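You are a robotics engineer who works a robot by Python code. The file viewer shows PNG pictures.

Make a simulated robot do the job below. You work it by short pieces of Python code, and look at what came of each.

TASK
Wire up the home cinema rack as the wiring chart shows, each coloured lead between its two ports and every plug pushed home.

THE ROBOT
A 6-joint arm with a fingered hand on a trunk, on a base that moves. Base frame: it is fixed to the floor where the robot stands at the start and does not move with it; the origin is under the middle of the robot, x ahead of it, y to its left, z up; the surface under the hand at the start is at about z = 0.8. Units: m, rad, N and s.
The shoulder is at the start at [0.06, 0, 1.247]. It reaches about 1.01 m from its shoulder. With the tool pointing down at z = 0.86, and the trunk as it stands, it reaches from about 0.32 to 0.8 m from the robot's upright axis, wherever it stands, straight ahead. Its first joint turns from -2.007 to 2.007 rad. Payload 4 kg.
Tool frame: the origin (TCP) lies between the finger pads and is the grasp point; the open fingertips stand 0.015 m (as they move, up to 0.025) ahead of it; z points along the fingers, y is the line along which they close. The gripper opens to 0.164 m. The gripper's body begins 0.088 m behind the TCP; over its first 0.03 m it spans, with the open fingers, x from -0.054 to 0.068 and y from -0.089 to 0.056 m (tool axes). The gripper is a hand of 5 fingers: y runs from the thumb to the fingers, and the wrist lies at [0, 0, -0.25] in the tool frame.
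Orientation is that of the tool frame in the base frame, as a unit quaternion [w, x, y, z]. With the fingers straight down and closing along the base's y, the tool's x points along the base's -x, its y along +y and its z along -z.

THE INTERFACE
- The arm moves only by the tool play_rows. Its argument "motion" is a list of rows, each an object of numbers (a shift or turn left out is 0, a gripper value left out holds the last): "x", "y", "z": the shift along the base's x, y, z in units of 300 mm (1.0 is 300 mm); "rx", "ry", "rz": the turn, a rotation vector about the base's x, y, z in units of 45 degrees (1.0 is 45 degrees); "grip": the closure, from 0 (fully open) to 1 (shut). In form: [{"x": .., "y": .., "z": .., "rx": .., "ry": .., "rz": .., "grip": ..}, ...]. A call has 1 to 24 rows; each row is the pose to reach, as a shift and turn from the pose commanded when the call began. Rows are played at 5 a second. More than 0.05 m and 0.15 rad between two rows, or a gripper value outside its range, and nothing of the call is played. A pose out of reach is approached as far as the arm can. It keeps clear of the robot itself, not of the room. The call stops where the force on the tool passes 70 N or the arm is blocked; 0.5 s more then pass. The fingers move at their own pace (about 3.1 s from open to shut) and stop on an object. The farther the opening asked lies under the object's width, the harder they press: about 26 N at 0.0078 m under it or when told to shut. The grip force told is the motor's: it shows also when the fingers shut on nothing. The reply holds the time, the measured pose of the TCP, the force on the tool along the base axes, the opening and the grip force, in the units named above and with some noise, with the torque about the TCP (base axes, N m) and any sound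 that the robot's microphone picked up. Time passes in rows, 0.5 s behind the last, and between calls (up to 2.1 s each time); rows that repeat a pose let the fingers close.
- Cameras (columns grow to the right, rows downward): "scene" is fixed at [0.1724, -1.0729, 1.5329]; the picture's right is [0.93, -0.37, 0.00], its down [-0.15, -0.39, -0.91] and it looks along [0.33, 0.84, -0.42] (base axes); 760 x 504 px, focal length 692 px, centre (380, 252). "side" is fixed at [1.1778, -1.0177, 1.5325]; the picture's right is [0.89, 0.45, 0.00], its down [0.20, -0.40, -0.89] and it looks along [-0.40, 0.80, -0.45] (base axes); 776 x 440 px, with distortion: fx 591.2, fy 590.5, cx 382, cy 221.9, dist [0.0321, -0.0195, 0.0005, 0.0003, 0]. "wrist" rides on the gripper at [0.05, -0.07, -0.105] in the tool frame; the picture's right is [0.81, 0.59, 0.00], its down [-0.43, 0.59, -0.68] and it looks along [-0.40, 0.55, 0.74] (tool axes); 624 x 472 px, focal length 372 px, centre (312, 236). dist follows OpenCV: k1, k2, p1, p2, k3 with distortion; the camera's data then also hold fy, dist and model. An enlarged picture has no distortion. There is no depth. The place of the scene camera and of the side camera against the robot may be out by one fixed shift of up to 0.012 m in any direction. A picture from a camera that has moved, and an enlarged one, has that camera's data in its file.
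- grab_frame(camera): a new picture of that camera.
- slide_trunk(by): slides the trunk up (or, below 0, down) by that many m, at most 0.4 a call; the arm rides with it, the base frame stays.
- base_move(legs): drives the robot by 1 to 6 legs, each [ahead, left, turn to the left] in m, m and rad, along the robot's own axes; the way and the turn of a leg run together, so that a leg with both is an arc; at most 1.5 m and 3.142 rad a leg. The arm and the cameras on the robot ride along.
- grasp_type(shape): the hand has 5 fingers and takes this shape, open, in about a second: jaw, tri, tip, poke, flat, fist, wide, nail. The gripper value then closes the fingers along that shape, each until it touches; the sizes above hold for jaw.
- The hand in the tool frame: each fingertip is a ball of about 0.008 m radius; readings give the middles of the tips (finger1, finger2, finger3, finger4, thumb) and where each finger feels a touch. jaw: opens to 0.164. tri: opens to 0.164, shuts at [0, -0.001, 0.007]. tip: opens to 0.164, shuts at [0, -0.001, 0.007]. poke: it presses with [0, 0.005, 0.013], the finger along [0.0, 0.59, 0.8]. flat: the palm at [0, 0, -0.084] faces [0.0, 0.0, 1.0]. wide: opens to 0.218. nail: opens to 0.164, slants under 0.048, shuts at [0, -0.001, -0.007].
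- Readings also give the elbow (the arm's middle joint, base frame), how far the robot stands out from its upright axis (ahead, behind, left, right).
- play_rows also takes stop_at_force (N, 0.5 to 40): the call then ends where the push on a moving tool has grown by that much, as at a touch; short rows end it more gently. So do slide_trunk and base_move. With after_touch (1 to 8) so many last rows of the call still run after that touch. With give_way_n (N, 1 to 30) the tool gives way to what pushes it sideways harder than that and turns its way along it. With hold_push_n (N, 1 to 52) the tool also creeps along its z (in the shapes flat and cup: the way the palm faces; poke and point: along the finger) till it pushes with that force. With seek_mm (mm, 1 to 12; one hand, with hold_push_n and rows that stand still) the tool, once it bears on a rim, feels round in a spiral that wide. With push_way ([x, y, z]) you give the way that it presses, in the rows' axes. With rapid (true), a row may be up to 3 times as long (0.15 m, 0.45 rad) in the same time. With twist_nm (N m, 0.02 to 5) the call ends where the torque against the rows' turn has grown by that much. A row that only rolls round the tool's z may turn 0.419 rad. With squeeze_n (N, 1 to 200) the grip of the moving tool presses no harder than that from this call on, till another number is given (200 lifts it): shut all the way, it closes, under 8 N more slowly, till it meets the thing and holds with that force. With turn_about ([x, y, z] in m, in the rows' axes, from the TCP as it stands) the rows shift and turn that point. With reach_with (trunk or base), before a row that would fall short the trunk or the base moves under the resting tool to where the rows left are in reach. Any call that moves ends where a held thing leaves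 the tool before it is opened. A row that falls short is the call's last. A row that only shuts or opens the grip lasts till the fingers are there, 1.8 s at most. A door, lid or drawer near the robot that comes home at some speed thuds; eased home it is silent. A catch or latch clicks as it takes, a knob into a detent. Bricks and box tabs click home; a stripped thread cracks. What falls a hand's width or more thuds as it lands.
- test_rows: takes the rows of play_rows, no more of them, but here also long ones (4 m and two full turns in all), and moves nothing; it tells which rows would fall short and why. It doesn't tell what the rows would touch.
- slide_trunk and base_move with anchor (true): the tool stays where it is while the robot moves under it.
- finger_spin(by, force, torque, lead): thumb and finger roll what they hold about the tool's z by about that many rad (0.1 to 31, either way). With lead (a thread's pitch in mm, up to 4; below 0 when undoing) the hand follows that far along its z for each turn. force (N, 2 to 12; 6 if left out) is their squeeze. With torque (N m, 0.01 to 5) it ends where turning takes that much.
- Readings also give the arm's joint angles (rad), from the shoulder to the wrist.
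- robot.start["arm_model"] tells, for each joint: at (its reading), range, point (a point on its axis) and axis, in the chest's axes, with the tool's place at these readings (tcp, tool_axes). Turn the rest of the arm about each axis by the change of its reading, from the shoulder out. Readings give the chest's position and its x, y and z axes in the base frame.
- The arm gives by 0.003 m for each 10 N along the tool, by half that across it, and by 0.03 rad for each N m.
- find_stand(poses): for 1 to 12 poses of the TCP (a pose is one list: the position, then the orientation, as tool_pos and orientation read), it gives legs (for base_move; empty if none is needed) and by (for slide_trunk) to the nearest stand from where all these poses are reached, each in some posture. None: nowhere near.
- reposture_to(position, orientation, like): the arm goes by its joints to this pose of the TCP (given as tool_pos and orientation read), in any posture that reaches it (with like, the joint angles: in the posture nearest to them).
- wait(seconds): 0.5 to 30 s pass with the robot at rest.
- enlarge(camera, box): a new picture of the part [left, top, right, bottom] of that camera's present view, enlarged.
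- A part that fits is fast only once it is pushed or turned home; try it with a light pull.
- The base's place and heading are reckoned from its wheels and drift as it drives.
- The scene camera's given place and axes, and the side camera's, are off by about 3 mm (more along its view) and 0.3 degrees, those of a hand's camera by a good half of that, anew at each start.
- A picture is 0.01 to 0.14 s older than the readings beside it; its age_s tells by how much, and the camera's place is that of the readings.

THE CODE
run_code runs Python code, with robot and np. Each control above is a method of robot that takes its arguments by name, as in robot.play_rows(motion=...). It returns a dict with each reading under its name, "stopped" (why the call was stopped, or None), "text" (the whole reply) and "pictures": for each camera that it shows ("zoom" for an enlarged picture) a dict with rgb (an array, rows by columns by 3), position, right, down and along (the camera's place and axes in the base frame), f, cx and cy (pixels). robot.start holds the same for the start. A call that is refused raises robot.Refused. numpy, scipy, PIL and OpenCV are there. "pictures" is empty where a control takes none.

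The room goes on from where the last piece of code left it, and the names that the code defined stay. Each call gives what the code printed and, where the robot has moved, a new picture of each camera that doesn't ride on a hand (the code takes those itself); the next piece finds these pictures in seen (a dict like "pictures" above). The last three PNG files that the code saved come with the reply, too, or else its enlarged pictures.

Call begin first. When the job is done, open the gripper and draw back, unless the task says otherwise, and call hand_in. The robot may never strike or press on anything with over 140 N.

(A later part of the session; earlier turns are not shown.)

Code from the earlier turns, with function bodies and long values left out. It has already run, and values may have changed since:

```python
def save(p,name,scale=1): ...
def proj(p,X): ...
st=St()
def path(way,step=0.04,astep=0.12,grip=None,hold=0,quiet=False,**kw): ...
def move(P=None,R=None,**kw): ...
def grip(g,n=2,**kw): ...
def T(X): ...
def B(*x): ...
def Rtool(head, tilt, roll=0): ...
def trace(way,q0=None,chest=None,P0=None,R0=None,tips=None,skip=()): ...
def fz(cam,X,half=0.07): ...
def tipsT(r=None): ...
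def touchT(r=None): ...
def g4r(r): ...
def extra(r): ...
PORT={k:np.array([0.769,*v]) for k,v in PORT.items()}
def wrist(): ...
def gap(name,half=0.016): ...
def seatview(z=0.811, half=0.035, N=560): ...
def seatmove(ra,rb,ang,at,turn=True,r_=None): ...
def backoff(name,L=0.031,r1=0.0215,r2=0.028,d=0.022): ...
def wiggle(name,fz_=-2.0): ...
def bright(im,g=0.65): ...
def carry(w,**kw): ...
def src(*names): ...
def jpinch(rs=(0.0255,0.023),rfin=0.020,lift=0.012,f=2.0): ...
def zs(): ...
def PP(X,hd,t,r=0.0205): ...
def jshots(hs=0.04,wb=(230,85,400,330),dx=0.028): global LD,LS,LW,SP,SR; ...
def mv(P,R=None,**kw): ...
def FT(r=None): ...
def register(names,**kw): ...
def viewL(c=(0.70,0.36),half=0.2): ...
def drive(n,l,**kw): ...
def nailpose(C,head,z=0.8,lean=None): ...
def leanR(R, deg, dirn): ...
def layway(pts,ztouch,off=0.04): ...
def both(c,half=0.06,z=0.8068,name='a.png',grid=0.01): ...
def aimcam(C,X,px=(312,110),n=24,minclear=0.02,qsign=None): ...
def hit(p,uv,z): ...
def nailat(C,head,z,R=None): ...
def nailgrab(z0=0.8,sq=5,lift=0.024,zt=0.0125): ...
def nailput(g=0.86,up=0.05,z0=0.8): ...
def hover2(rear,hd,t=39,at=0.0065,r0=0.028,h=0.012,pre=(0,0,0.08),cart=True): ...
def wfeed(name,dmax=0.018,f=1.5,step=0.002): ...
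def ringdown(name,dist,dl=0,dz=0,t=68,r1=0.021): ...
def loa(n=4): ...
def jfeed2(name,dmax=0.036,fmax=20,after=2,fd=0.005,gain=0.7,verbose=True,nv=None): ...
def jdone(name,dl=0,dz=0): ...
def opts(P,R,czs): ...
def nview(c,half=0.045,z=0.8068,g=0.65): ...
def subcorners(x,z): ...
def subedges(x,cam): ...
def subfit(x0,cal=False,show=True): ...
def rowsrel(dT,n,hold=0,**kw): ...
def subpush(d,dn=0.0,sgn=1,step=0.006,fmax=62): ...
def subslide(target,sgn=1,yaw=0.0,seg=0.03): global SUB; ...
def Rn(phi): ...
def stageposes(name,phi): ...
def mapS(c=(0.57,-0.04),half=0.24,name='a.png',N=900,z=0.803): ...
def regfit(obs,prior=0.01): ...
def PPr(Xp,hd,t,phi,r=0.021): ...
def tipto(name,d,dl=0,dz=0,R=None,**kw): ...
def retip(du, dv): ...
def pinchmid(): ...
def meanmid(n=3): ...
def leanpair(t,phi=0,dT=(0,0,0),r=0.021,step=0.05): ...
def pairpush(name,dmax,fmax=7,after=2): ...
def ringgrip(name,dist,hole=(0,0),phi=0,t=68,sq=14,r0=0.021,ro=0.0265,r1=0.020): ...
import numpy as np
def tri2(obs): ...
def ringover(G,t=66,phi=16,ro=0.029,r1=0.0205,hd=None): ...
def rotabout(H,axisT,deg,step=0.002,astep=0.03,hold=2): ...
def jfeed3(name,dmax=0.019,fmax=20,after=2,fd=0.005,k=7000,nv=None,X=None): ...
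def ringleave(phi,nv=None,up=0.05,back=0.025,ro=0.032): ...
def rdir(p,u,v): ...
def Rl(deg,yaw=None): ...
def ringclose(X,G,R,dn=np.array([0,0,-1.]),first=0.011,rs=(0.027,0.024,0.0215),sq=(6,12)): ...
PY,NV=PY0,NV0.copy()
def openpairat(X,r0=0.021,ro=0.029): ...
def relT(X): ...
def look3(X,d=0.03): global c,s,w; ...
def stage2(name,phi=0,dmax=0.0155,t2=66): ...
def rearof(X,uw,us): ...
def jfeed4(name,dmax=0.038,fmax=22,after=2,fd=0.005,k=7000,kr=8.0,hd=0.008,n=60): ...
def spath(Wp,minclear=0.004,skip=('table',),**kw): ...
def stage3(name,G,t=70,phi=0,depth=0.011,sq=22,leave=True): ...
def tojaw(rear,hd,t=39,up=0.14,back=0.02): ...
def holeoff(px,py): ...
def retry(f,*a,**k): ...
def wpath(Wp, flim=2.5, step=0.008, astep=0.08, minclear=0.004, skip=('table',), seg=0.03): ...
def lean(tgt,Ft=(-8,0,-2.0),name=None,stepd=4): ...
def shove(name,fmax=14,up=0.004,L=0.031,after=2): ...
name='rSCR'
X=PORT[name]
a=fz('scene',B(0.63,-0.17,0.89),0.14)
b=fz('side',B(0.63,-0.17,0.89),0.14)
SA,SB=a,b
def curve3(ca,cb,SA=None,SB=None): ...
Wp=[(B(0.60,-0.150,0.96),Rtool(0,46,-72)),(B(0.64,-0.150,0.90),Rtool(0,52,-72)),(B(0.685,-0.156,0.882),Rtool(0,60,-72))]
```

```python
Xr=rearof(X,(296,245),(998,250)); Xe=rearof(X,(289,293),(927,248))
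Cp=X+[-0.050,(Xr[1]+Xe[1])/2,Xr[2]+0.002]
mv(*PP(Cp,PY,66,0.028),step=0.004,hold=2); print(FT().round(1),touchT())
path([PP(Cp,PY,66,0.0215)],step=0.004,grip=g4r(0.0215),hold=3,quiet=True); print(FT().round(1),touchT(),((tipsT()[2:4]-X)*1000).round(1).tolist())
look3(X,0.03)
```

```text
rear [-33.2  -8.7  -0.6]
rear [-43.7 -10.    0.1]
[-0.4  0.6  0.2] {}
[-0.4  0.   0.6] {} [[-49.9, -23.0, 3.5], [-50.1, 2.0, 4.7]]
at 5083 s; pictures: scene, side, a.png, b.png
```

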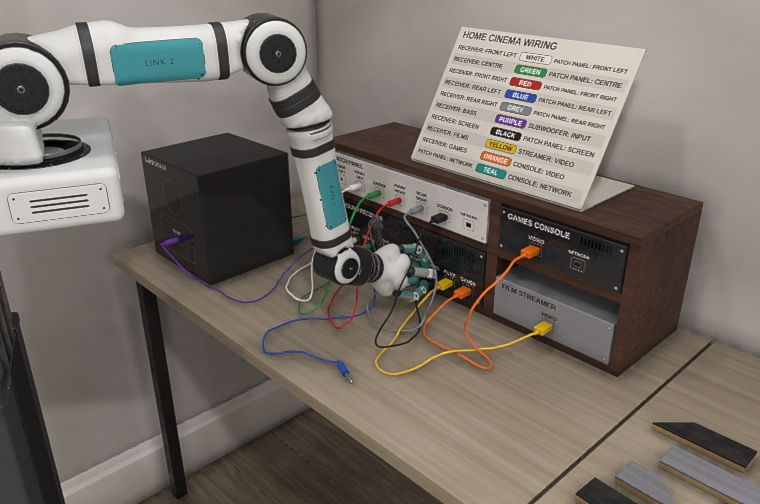

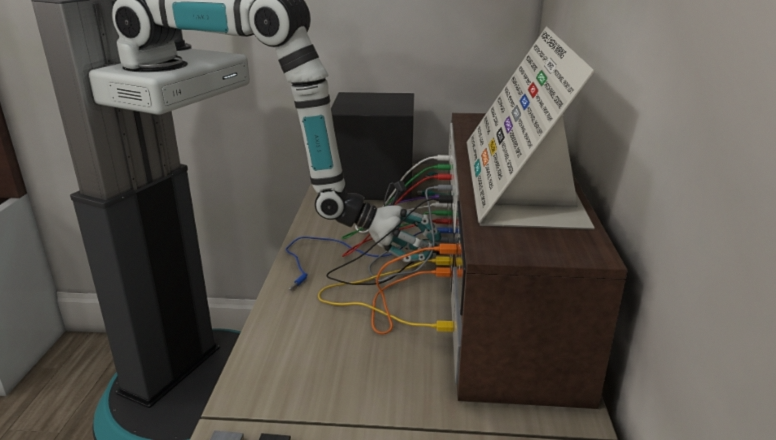

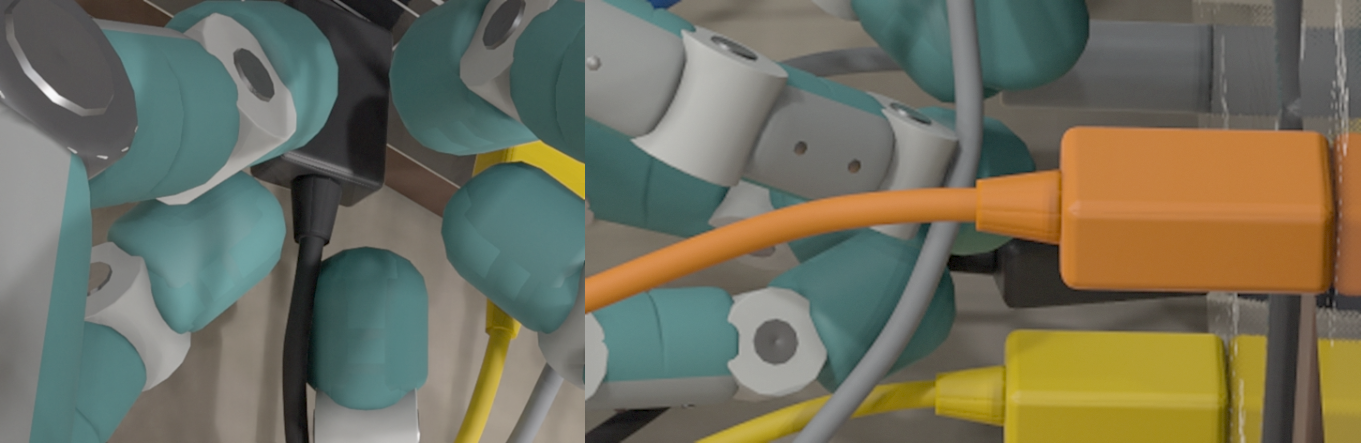

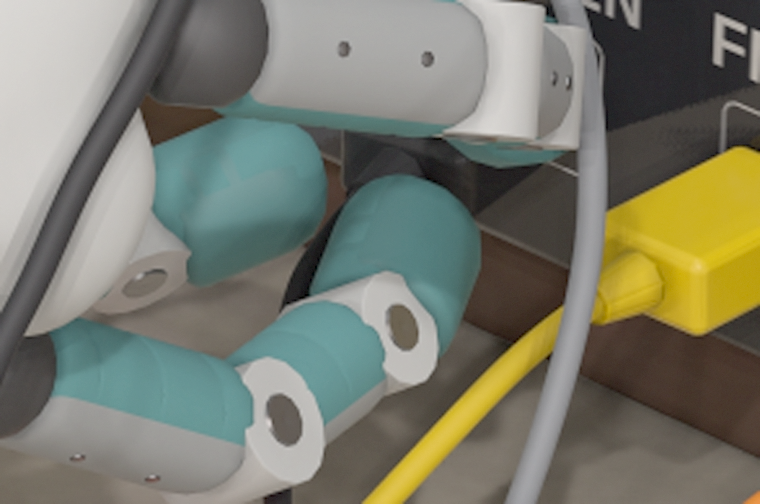

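```python
r=move(st.P+B(0.004,0,-0.002),step=0.002,hold=2,quiet=True); print(T(r['mean force']).round(1),relT(X))
for i in range(9):
    r=move(st.P+B(0.0002,0.001,0),hold=2,quiet=True); F=T(r['mean force']); print(F.round(1),relT(X),extra(r))
    if F[1]<-3 or F[0]<-6: break
print(((tipsT()[2:4]-X)*1000).round(1).tolist())
ok=shove(name,up=0.001); look3(X,0.025)
```

```text
[ 0.1 -0.1  0.3] {}
[-0.5 -0.3  0.6] {} []
[-0.6 -0.3  0.4] {} []
[-0.5 -0.3  0.3] {3: [-44.3, -10.2, -1.3]} []
[ 0.1 -0.2  0.2] {3: [-46.0, -10.1, -1.3]} []
[-0.7 -0.3 -0. ] {} []
[-0.4  0.   0.1] {3: [-45.5, -8.6, -0.9]} []
[ 0.  -0.1 -0.1] {} []
[-0.2 -0.3  0.3] {} []
[-0.3 -0.3 -0.1] {3: [-45.3, -5.4, -0.3]} []
[[-46.1, -12.6, -1.5], [-46.3, 11.6, 1.0]]
-44.5 [-0.8, -0.5, -0.0] | -44.4 [-4.0, -0.3, -0.5] | -42.8 [-5.4, -1.4, -0.4] | -43.8 [-6.9, -0.2, -1.0] | -43.5 [-7.8, -0.3, -1.0] | -44.4 [-9.0, -0.3, -1.0] | -43.9 [-9.9, -0.9, -1.0] | -42.7 [-10.7, -0.7, -1.0] | -42.5 [-10.1, -1.0, -0.8] | -42.2 [-12.0, 0.4, 0.1] | -42.3 [-12.2, -0.5, -0.3] | -42.8 [-13.5, -0.1, 0.2] | -41.9 [-15.2, -0.3, -0.1] {3: [-33.8, -11.9, -5.0], 4: [-33.5, 8.7, -5.2]}
at 5101 s; pictures: scene, side, a.png, b.png
```

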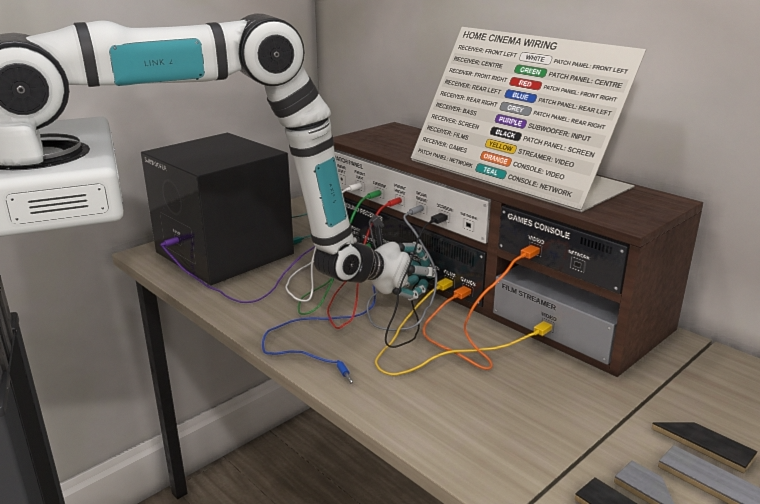

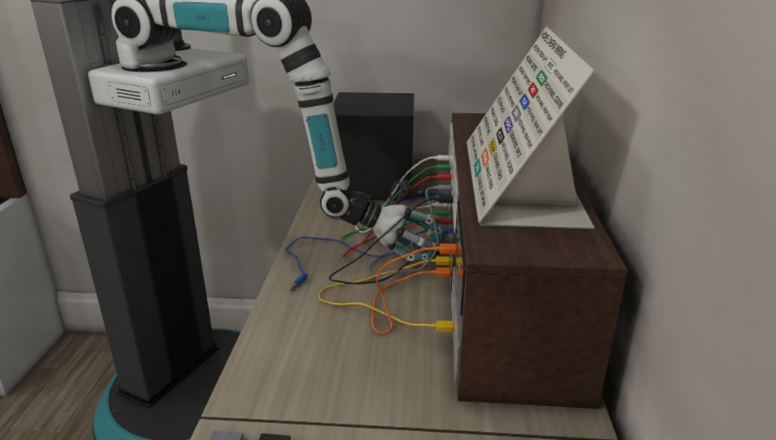

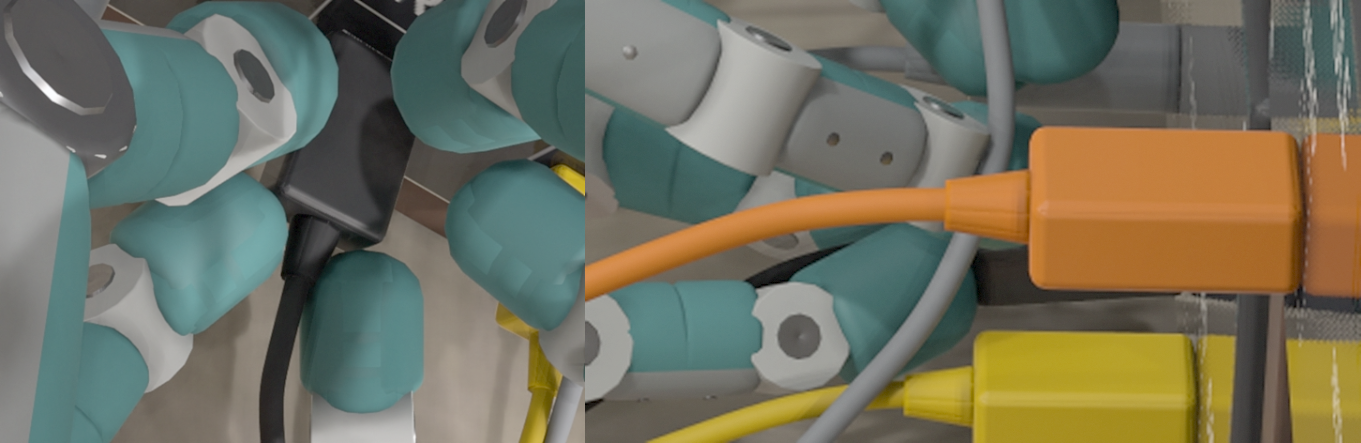

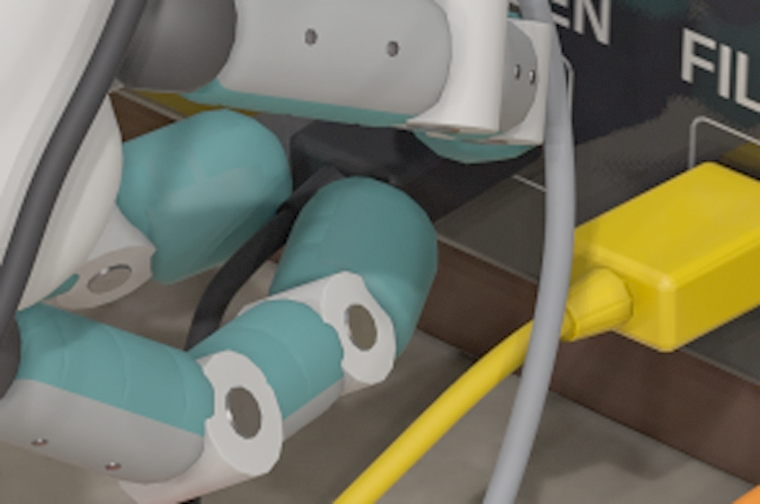

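```python
wiggle(name); print(relT(X))
backoff(name,0.031,0.0215); robot.wait(seconds=1); print(FT().round(1),touchT())
mv(st.P+B(-0.004,0,0.012),step=0.004,hold=2); print(FT().round(1),touchT())
look3(X,0.02)
```

```text
[[-15.9, 0.1, -0.3], [-15.3, -0.2, -0.4], [-14.9, 0.3, -1.0], [-15.2, -0.9, -1.7], [-15.3, -0.8, -2.4]] [-17.6  -1.2   0.3] []
{3: [-31.8, -11.5, -0.8], 4: [-32.3, 9.6, -1.9]}
[0.5 0.5 0.2] {}
[-0.1  0.2 -0. ] {}
at 5112 s; pictures: scene, side, a.png, b.png
```

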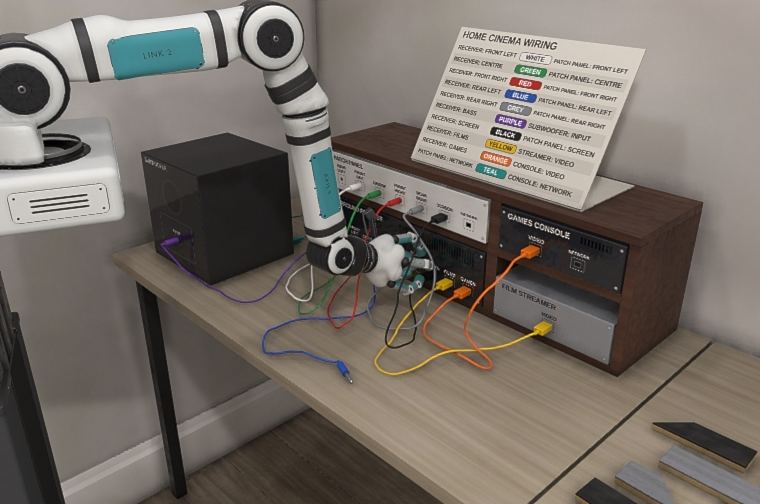

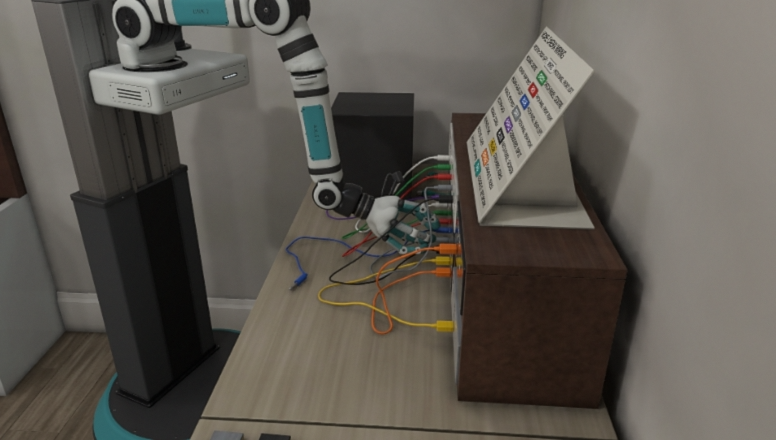

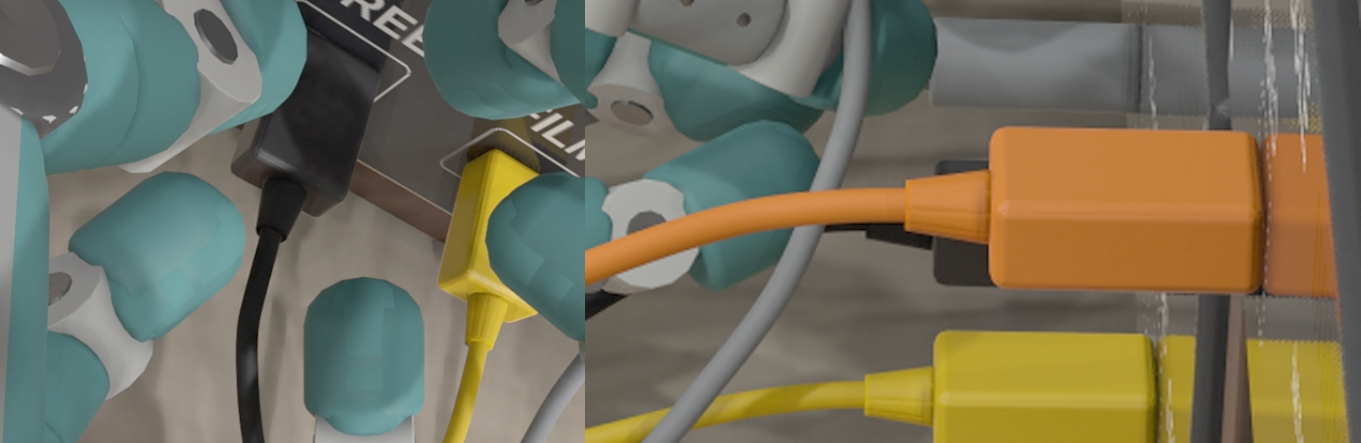

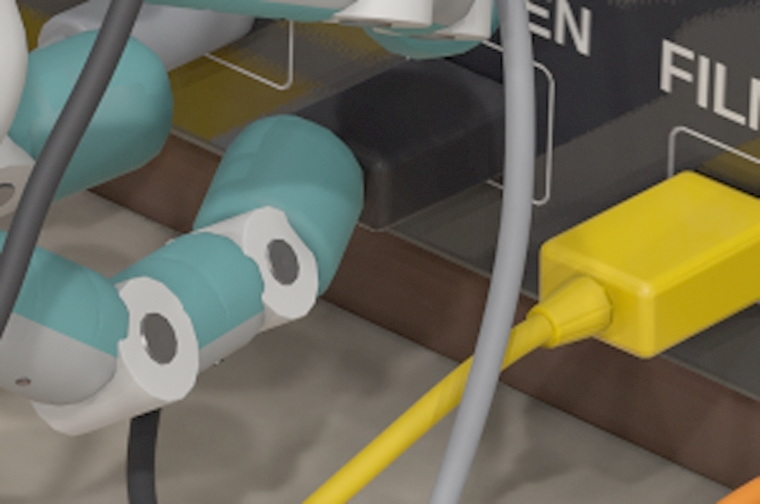

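```python
r=path([(B(0.69,-0.158,0.895),Rtool(0,63,-72))],step=0.004,grip=g4r(0.02),hold=1,quiet=True); print(FT().round(1),touchT())
Wp=[(B(0.64,-0.150,0.905),Rtool(0,53,-72)),(B(0.60,-0.150,0.96),Rtool(0,46,-72)),(B(0.55,-0.16,1.03),Rtool(0,45,-72))]
wpath(Wp,step=0.006,seg=0.015,flim=2.0)
ims=[bright(gap(k,0.024),0.7)[40:400,180:640] for k in ('rSCR','pSCR','pRR','rRR','pFR','rFILMS')]
save(np.vstack([np.hstack(ims[:3]),np.hstack(ims[3:])]),'a.png'); both((0.41,-0.26),0.06,name='b.png')
```

```text
[0.6 0.3 0. ] {}
[ 0.1 -0.7  0.8] [] | [ 0.1 -0.5  0.5] [] | [0.3 0.3 0.4] [] |
at 5129 s; pictures: scene, side, a.png, b.png
```

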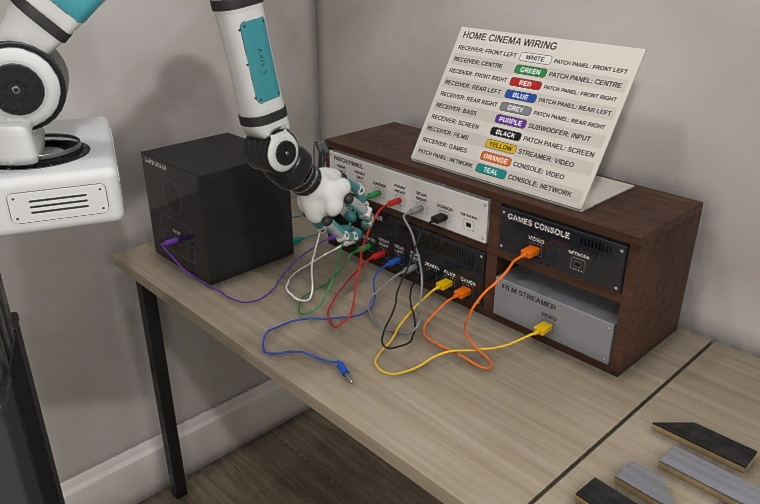

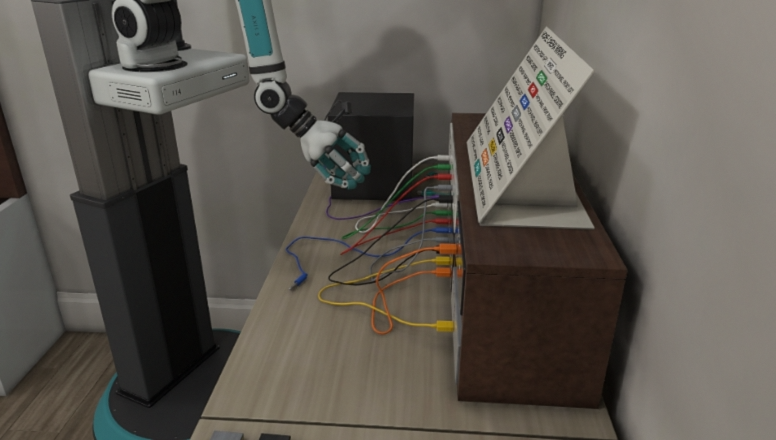

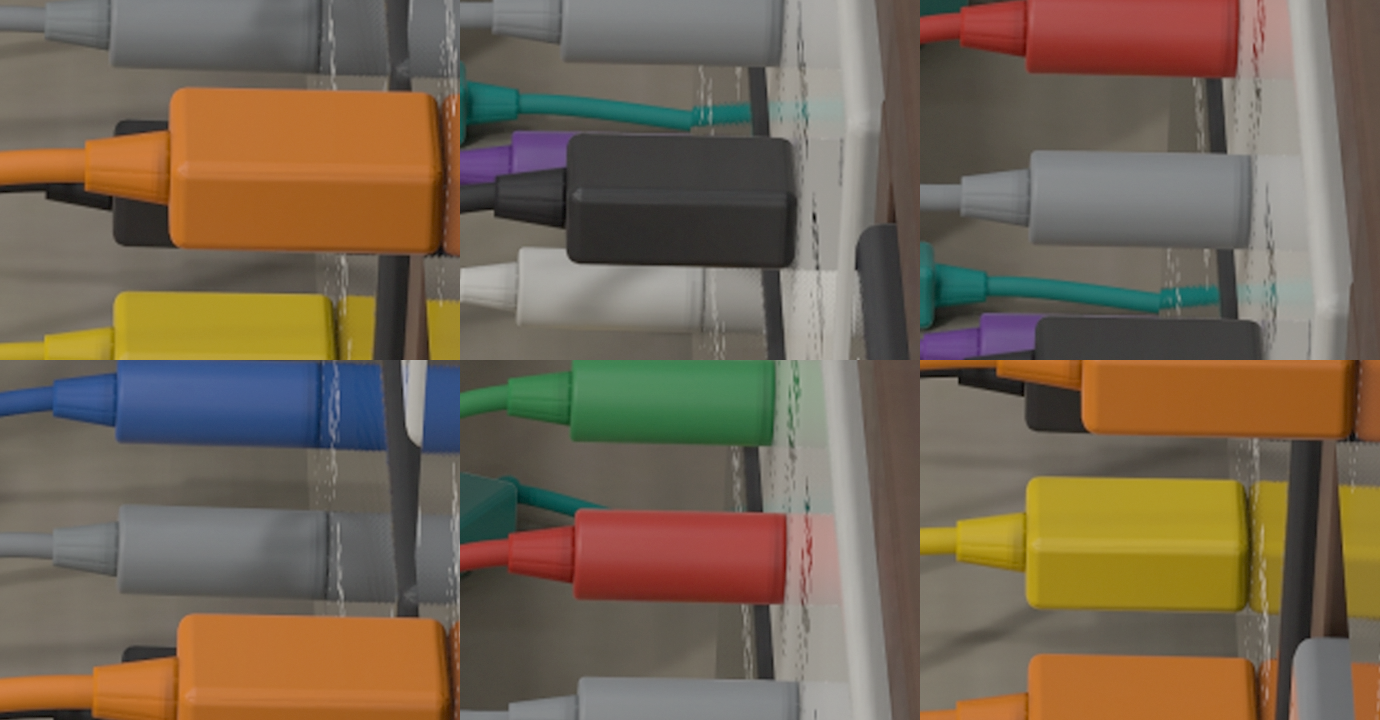

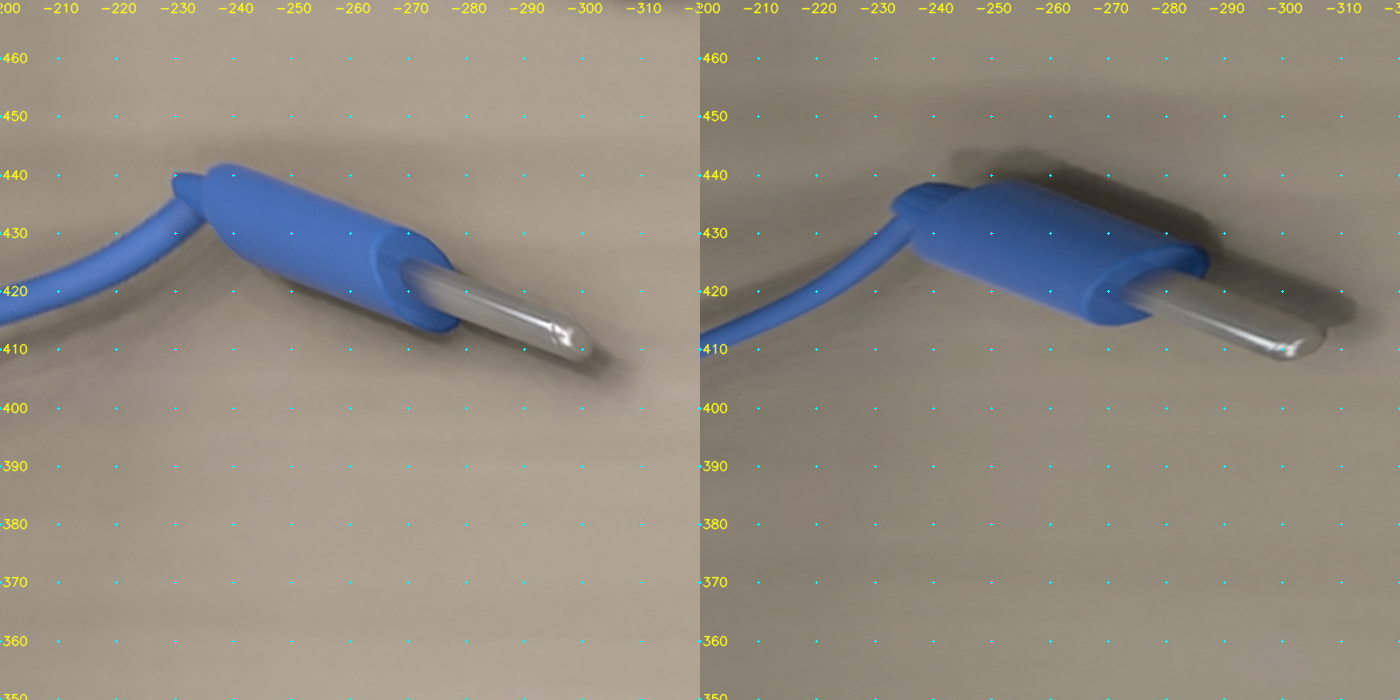

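```python
grip(g4r(0.028),2,squeeze_n=200)
P_,R_=PP((0.431,-0.25,0.808),-112,39,0.028)
Wp=[(B(0.47,-0.2,1.03),Rtool(-55,42,-72)),(P_+[0,0,0.14],R_)]
print(trace(Wp+[(P_,R_)],skip=('table',)))
spath(Wp,step=0.02)
hover2((0.433,-0.244),-112,at=0.0075); print(FT())
```

```text
{'q': array([-0.16,  1.25,  0.  ,  1.77,  1.89, -0.71,  1.69]), 'margin': 0.11, 'maxstep': 0.09, 'err': 0.0, 'clear': {}}
[-0.5  0.9 -0.1] []  | [-0.5 -0.5 -0.1] []  | 
[ 0.43   -0.2508  0.8215] [-0.159, 1.208, 0.0, 1.806, 1.888, -0.709, 1.695]
[-0.0896 -0.6756 -0.04  ]
at 5138 s; pictures: scene, side, a.png
```

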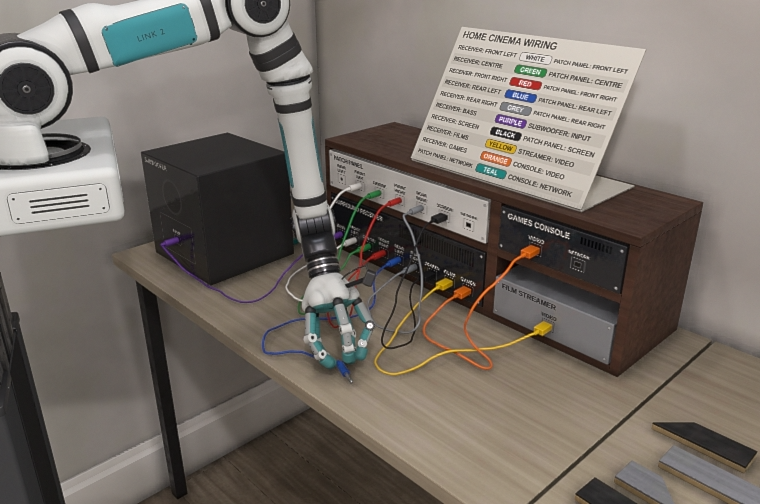

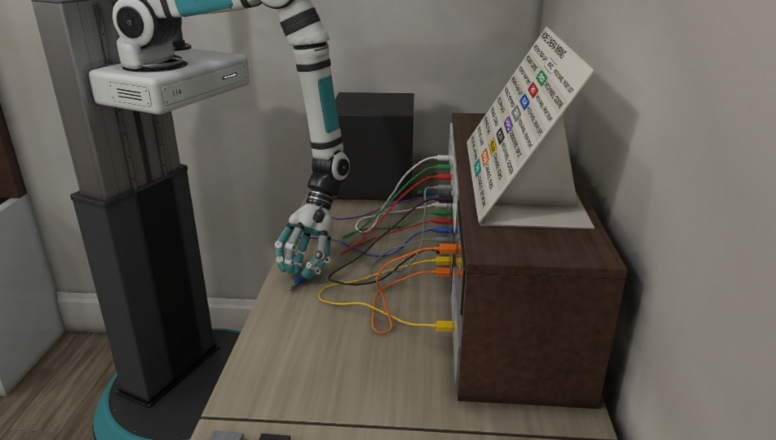

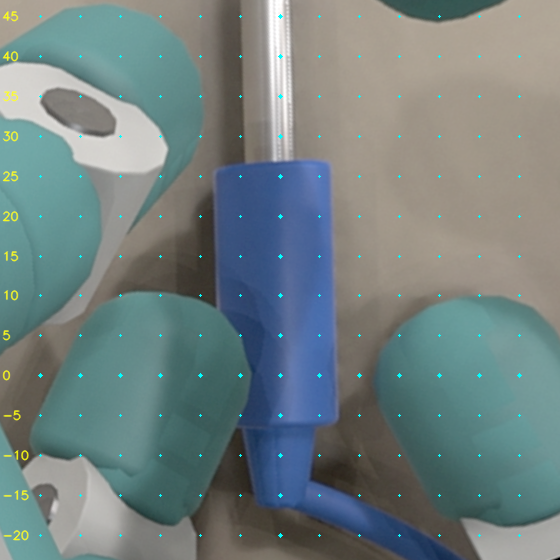

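```python
seatmove(-0.0055,0.0001,1.3,0.0075)
jpinch(rs=(0.0255,),rfin=0.021,lift=0.008)
save(bright(seatview(0.815)),'a.png')
```

```text
[0.1 0.5 3. ] [0.8085 0.8086] {3: [0.4157, -0.2438, 0.8002], 4: [0.4449, -0.2554, 0.8005]}
0.0255 [0.3 0.3 3. ] [0.8096 0.8102] {3: [0.4157, -0.2473, 0.8015], 4: [0.4411, -0.2564, 0.8017]}
lift {3: [0.4215, -0.2542, 0.8172], 4: [0.434, -0.2593, 0.8157]} [[20.0, -5.5, 5.6], [11.6, 16.6, 6.4], [-11.8, 18.3, 7.3], [-20.6, -7.4, 7.2], [0.1, -21.1, 6.4]]
at 5151 s; pictures: scene, side, a.png
```

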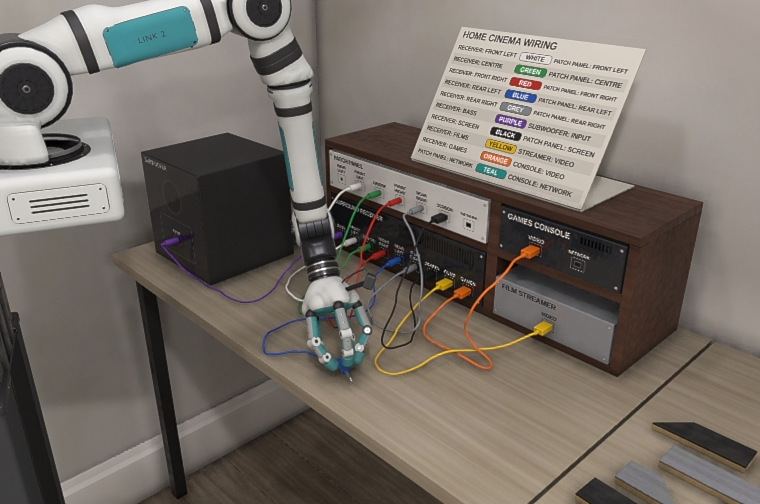

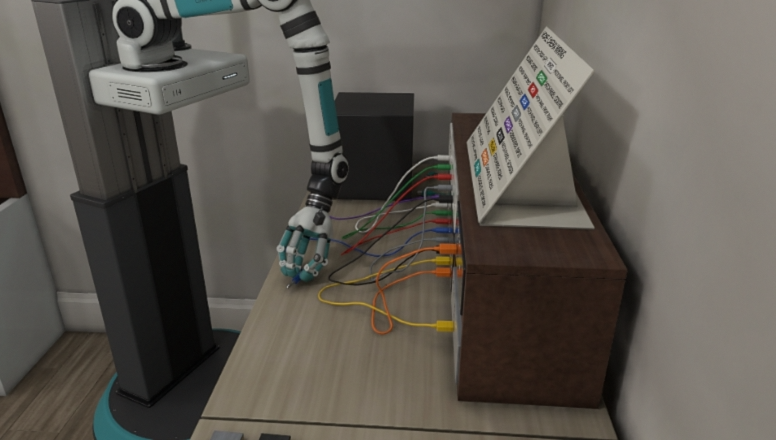

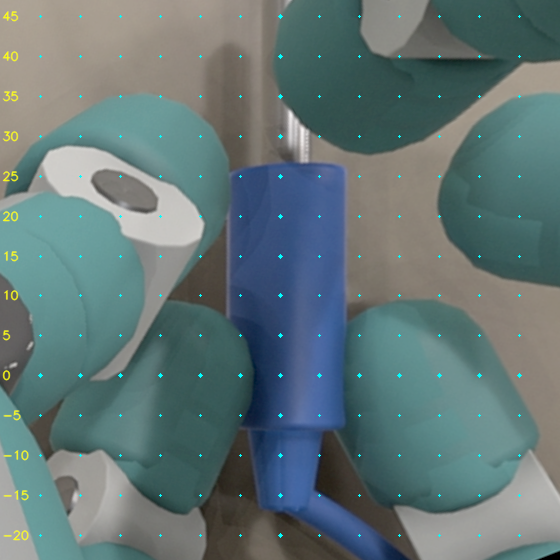

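```python
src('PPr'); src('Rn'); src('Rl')
name='pRL'; X=PORT[name]
Wp=[PP((0.43,-0.25,0.85),-105,39,0.021),PP((0.435,-0.16,0.86),-70,39,0.021),PP((0.45,-0.04,0.86),-35,39,0.021),PP((0.455,0.06,0.87),-15,39,0.021)]
for i in range(1,len(Wp)+1):
    tr=trace(Wp[:i],skip=('table',)); print(i,tr['margin'],{k:v for k,v in tr['clear'].items() if v[0]<0.04},np.round(tr['q'],2))
```

```text
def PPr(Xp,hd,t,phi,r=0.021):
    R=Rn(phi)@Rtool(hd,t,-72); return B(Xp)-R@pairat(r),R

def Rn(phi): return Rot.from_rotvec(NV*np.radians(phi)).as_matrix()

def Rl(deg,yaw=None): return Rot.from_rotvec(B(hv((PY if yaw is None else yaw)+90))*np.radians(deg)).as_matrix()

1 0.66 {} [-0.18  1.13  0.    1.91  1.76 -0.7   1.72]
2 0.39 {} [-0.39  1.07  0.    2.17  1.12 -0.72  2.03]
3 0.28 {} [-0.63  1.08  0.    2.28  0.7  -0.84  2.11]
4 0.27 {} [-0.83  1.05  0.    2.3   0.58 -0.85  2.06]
at 5151 s; pictures: none, as the robot has not moved
```

```python
carry(Wp,step=0.01); print(touchT(),FT().round(1))
a=fz('scene',B(0.53,0.0,0.84),0.17); b=fz('side',B(0.53,0.0,0.84),0.17)
save(np.hstack([bright(a['rgb'][:440],0.7),bright(b['rgb'][:440],0.7)]),'b.png'); save(bright(wrist()['rgb'],0.7),'a.png')
```

```text
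{3: [0.4517, 0.0547, 0.8691], 4: [0.4545, 0.067, 0.8694]} [-0.4  0.2  0.2]
at 5161 s; pictures: scene, side, b.png, a.png
```

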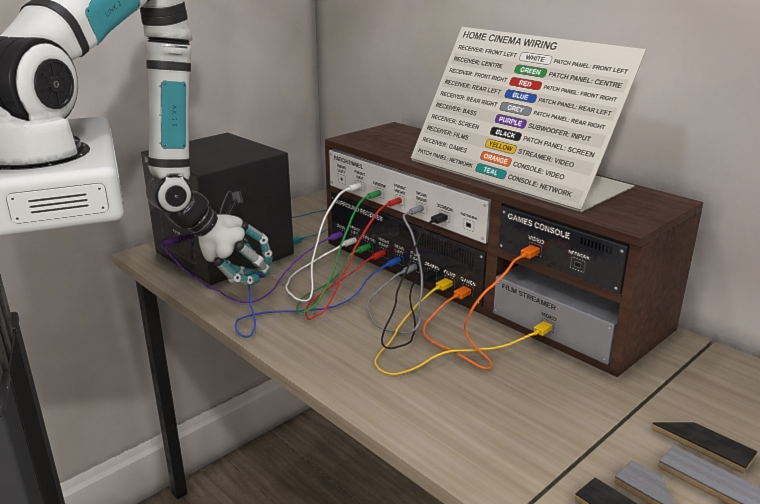

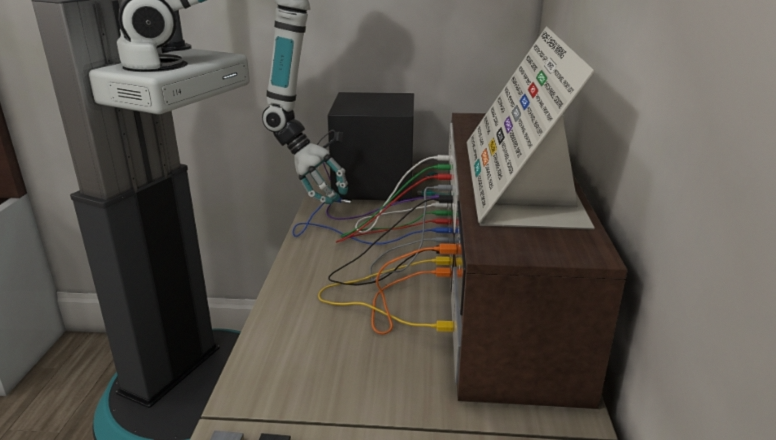

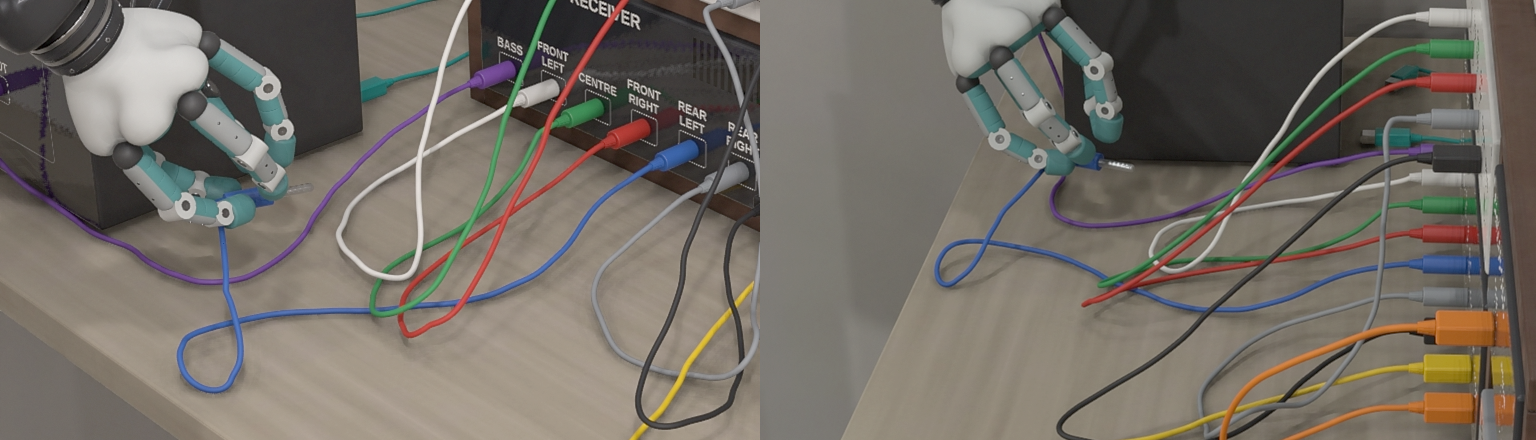

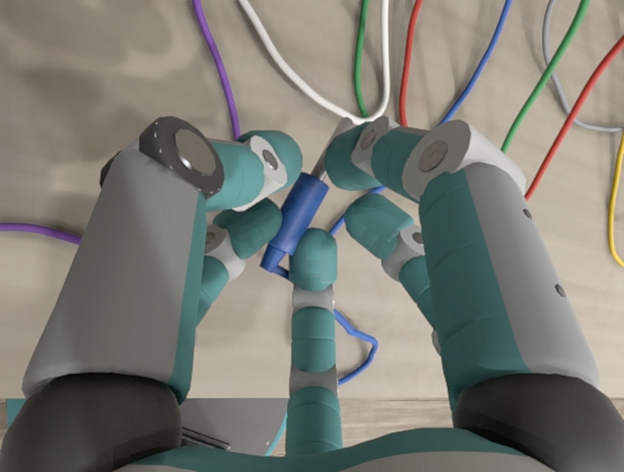

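```python
Wp=[PP((0.475,0.07,0.95),-15,39,0.021),PPr((0.50,0.085,1.03),-10,39,8)]
tr=trace(Wp,skip=('table',)); print(tr)
carry(Wp,step=0.008); print(touchT(),FT().round(1))
a=fz('scene',B(0.55,0.02,0.9),0.19); b=fz('side',B(0.55,0.02,0.9),0.19)
save(np.hstack([bright(a['rgb'][:440],0.7),bright(b['rgb'][:440],0.7)]),'b.png'); save(bright(wrist()['rgb'],0.7),'a.png')
```

```text
{'q': array([-0.72,  0.5 ,  0.  ,  2.46,  0.44, -0.5 ,  1.98]), 'margin': 0.11, 'maxstep': 0.06, 'err': 0.0, 'clear': {'sub': (0.048, 'cam')}}
{3: [0.4977, 0.079, 1.0283], 4: [0.5005, 0.0921, 1.0298]} [ 0.4 -0.1 -0.5]
at 5167 s; pictures: scene, side, b.png, a.png
```

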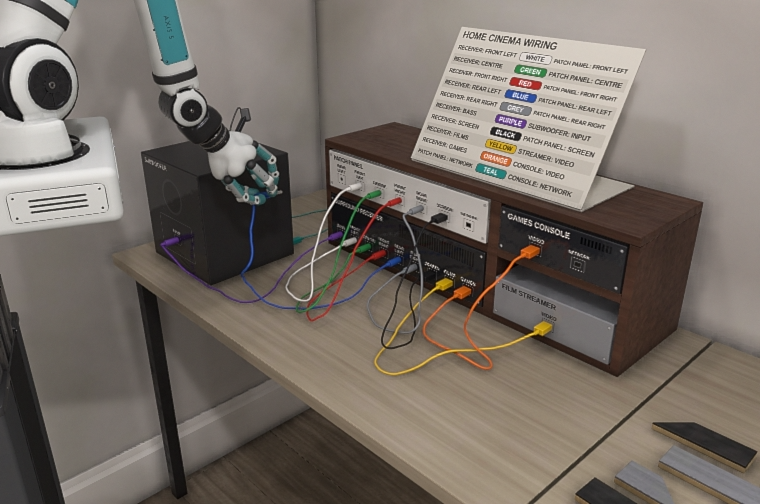

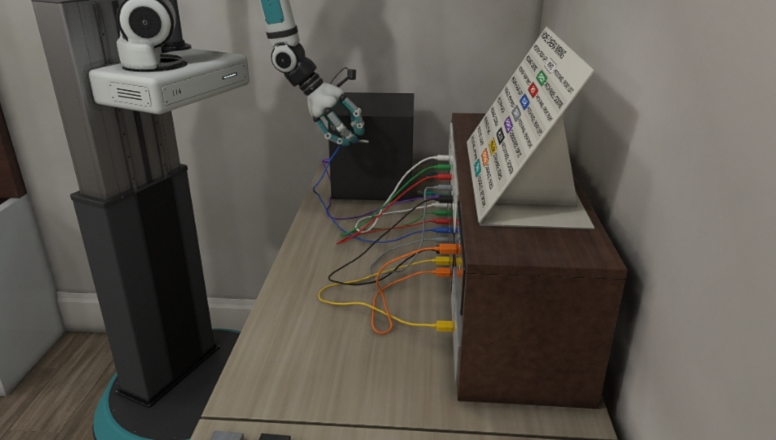

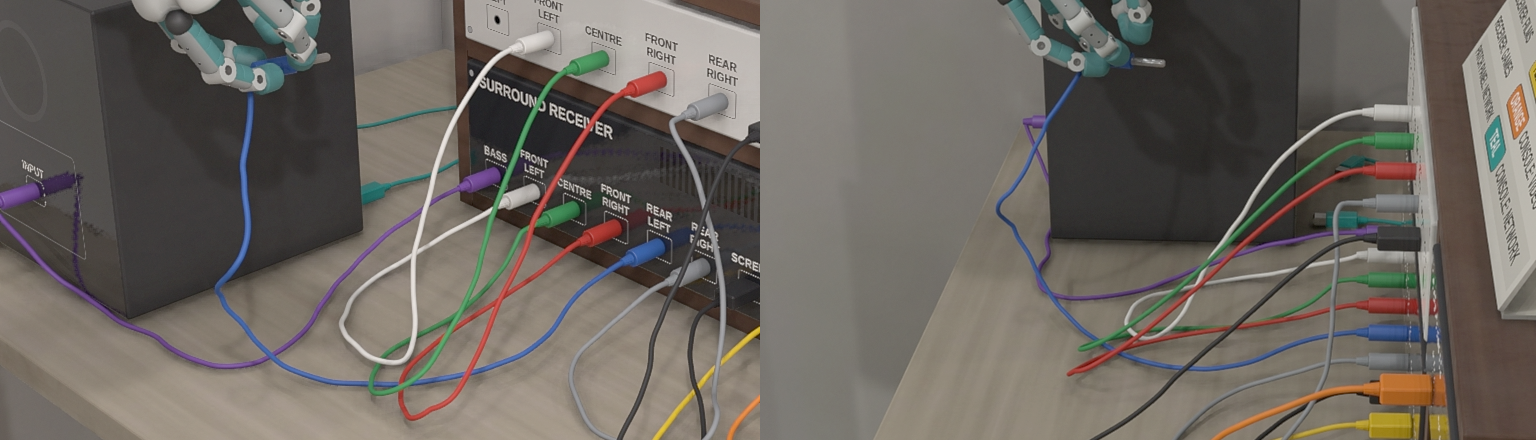

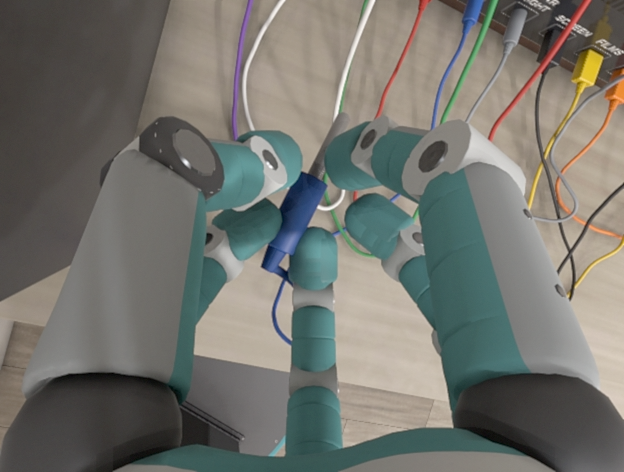

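```python
for phi in (0,10,20):
    Wp=[PPr((0.55,0.125,1.01),-3,39,phi),PPr((0.62,0.135,1.0),0,39,phi),PPr(X+[-0.082,0,0.003],0,39,phi),PPr(X+[-0.047,0,0.0],0,41,phi),PPr(X+[-0.047,0,0.0],0,70,phi),PPr(X+[-0.043,0,-0.018],0,75,phi),PPr(X+[-0.02,0,-0.018],0,77,phi),PPr(X+[-0.07,0,0.04],0,77,phi)]
    for i in (3,5,8):
        tr=trace(Wp[:i],skip=('table',)); print(phi,i,tr['margin'],{k:v for k,v in tr['clear'].items() if v[0]<0.03})
```

```text
0 3 0.16 {'sub': (-0.002, 'knuckle')}
0 5 0.16 {'sub': (-0.002, 'knuckle'), 'rack': (0.008, 'knuckle'), 'pl_pFL': (0.025, 'knuckle')}
0 8 0.16 {'sub': (-0.003, 'wrist'), 'rack': (0.004, 'tip'), 'pl_pFL': (0.012, 'knuckle')}
10 3 0.15 {'sub': (0.008, 'knuckle')}
10 5 0.15 {'sub': (0.008, 'knuckle'), 'rack': (0.008, 'knuckle'), 'pl_pFL': (0.017, 'knuckle')}
10 8 0.15 {'sub': (0.008, 'knuckle'), 'rack': (0.004, 'tip'), 'pl_pFL': (0.004, 'knuckle')}
20 3 0.13 {'sub': (0.02, 'knuckle'), 'pl_pFL': (0.026, 'knuckle')}
20 5 0.13 {'sub': (0.017, 'knuckle'), 'rack': (0.008, 'knuckle'), 'pl_pFL': (0.009, 'knuckle')}
20 8 0.13 {'sub': (0.014, 'knuckle'), 'rack': (0.004, 'tip'), 'pl_pFL': (0.002, 'knuckle')}
at 5167 s; pictures: none, as the robot has not moved
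```

```python
phi=13
Wp=[PPr((0.55,0.115,1.02),-3,39,phi),PPr((0.62,0.122,1.005),0,39,phi),PPr(X+[-0.082,0,0.003],0,39,phi)]
print(trace(Wp,skip=('table',)))
carry(Wp,step=0.007,minclear=0.005); print(touchT(),FT().round(1))
jshots(hs=0.045)
a=fz('scene',B(0.6,0.04,0.9),0.19); b=fz('side',B(0.6,0.04,0.9),0.19)
save(np.hstack([bright(a['rgb'][:440],0.7),bright(b['rgb'][:440],0.7)]),'b.png')
```

```text
{'q': array([-0.61,  0.83,  0.  ,  1.87, -0.11, -0.28,  2.3 ]), 'margin': 0.15, 'maxstep': 0.14, 'err': 0.0, 'clear': {'sub': (0.015, 'knuckle'), 'rack': (0.042, 'knuckle'), 'pl_pFL': (0.029, 'knuckle')}}
{3: [0.684, 0.1292, 0.9909], 4: [0.6843, 0.1423, 0.9949]} [-0.  -0.1 -0.3]
at 5176 s; pictures: scene, side, a.png, b.png
```

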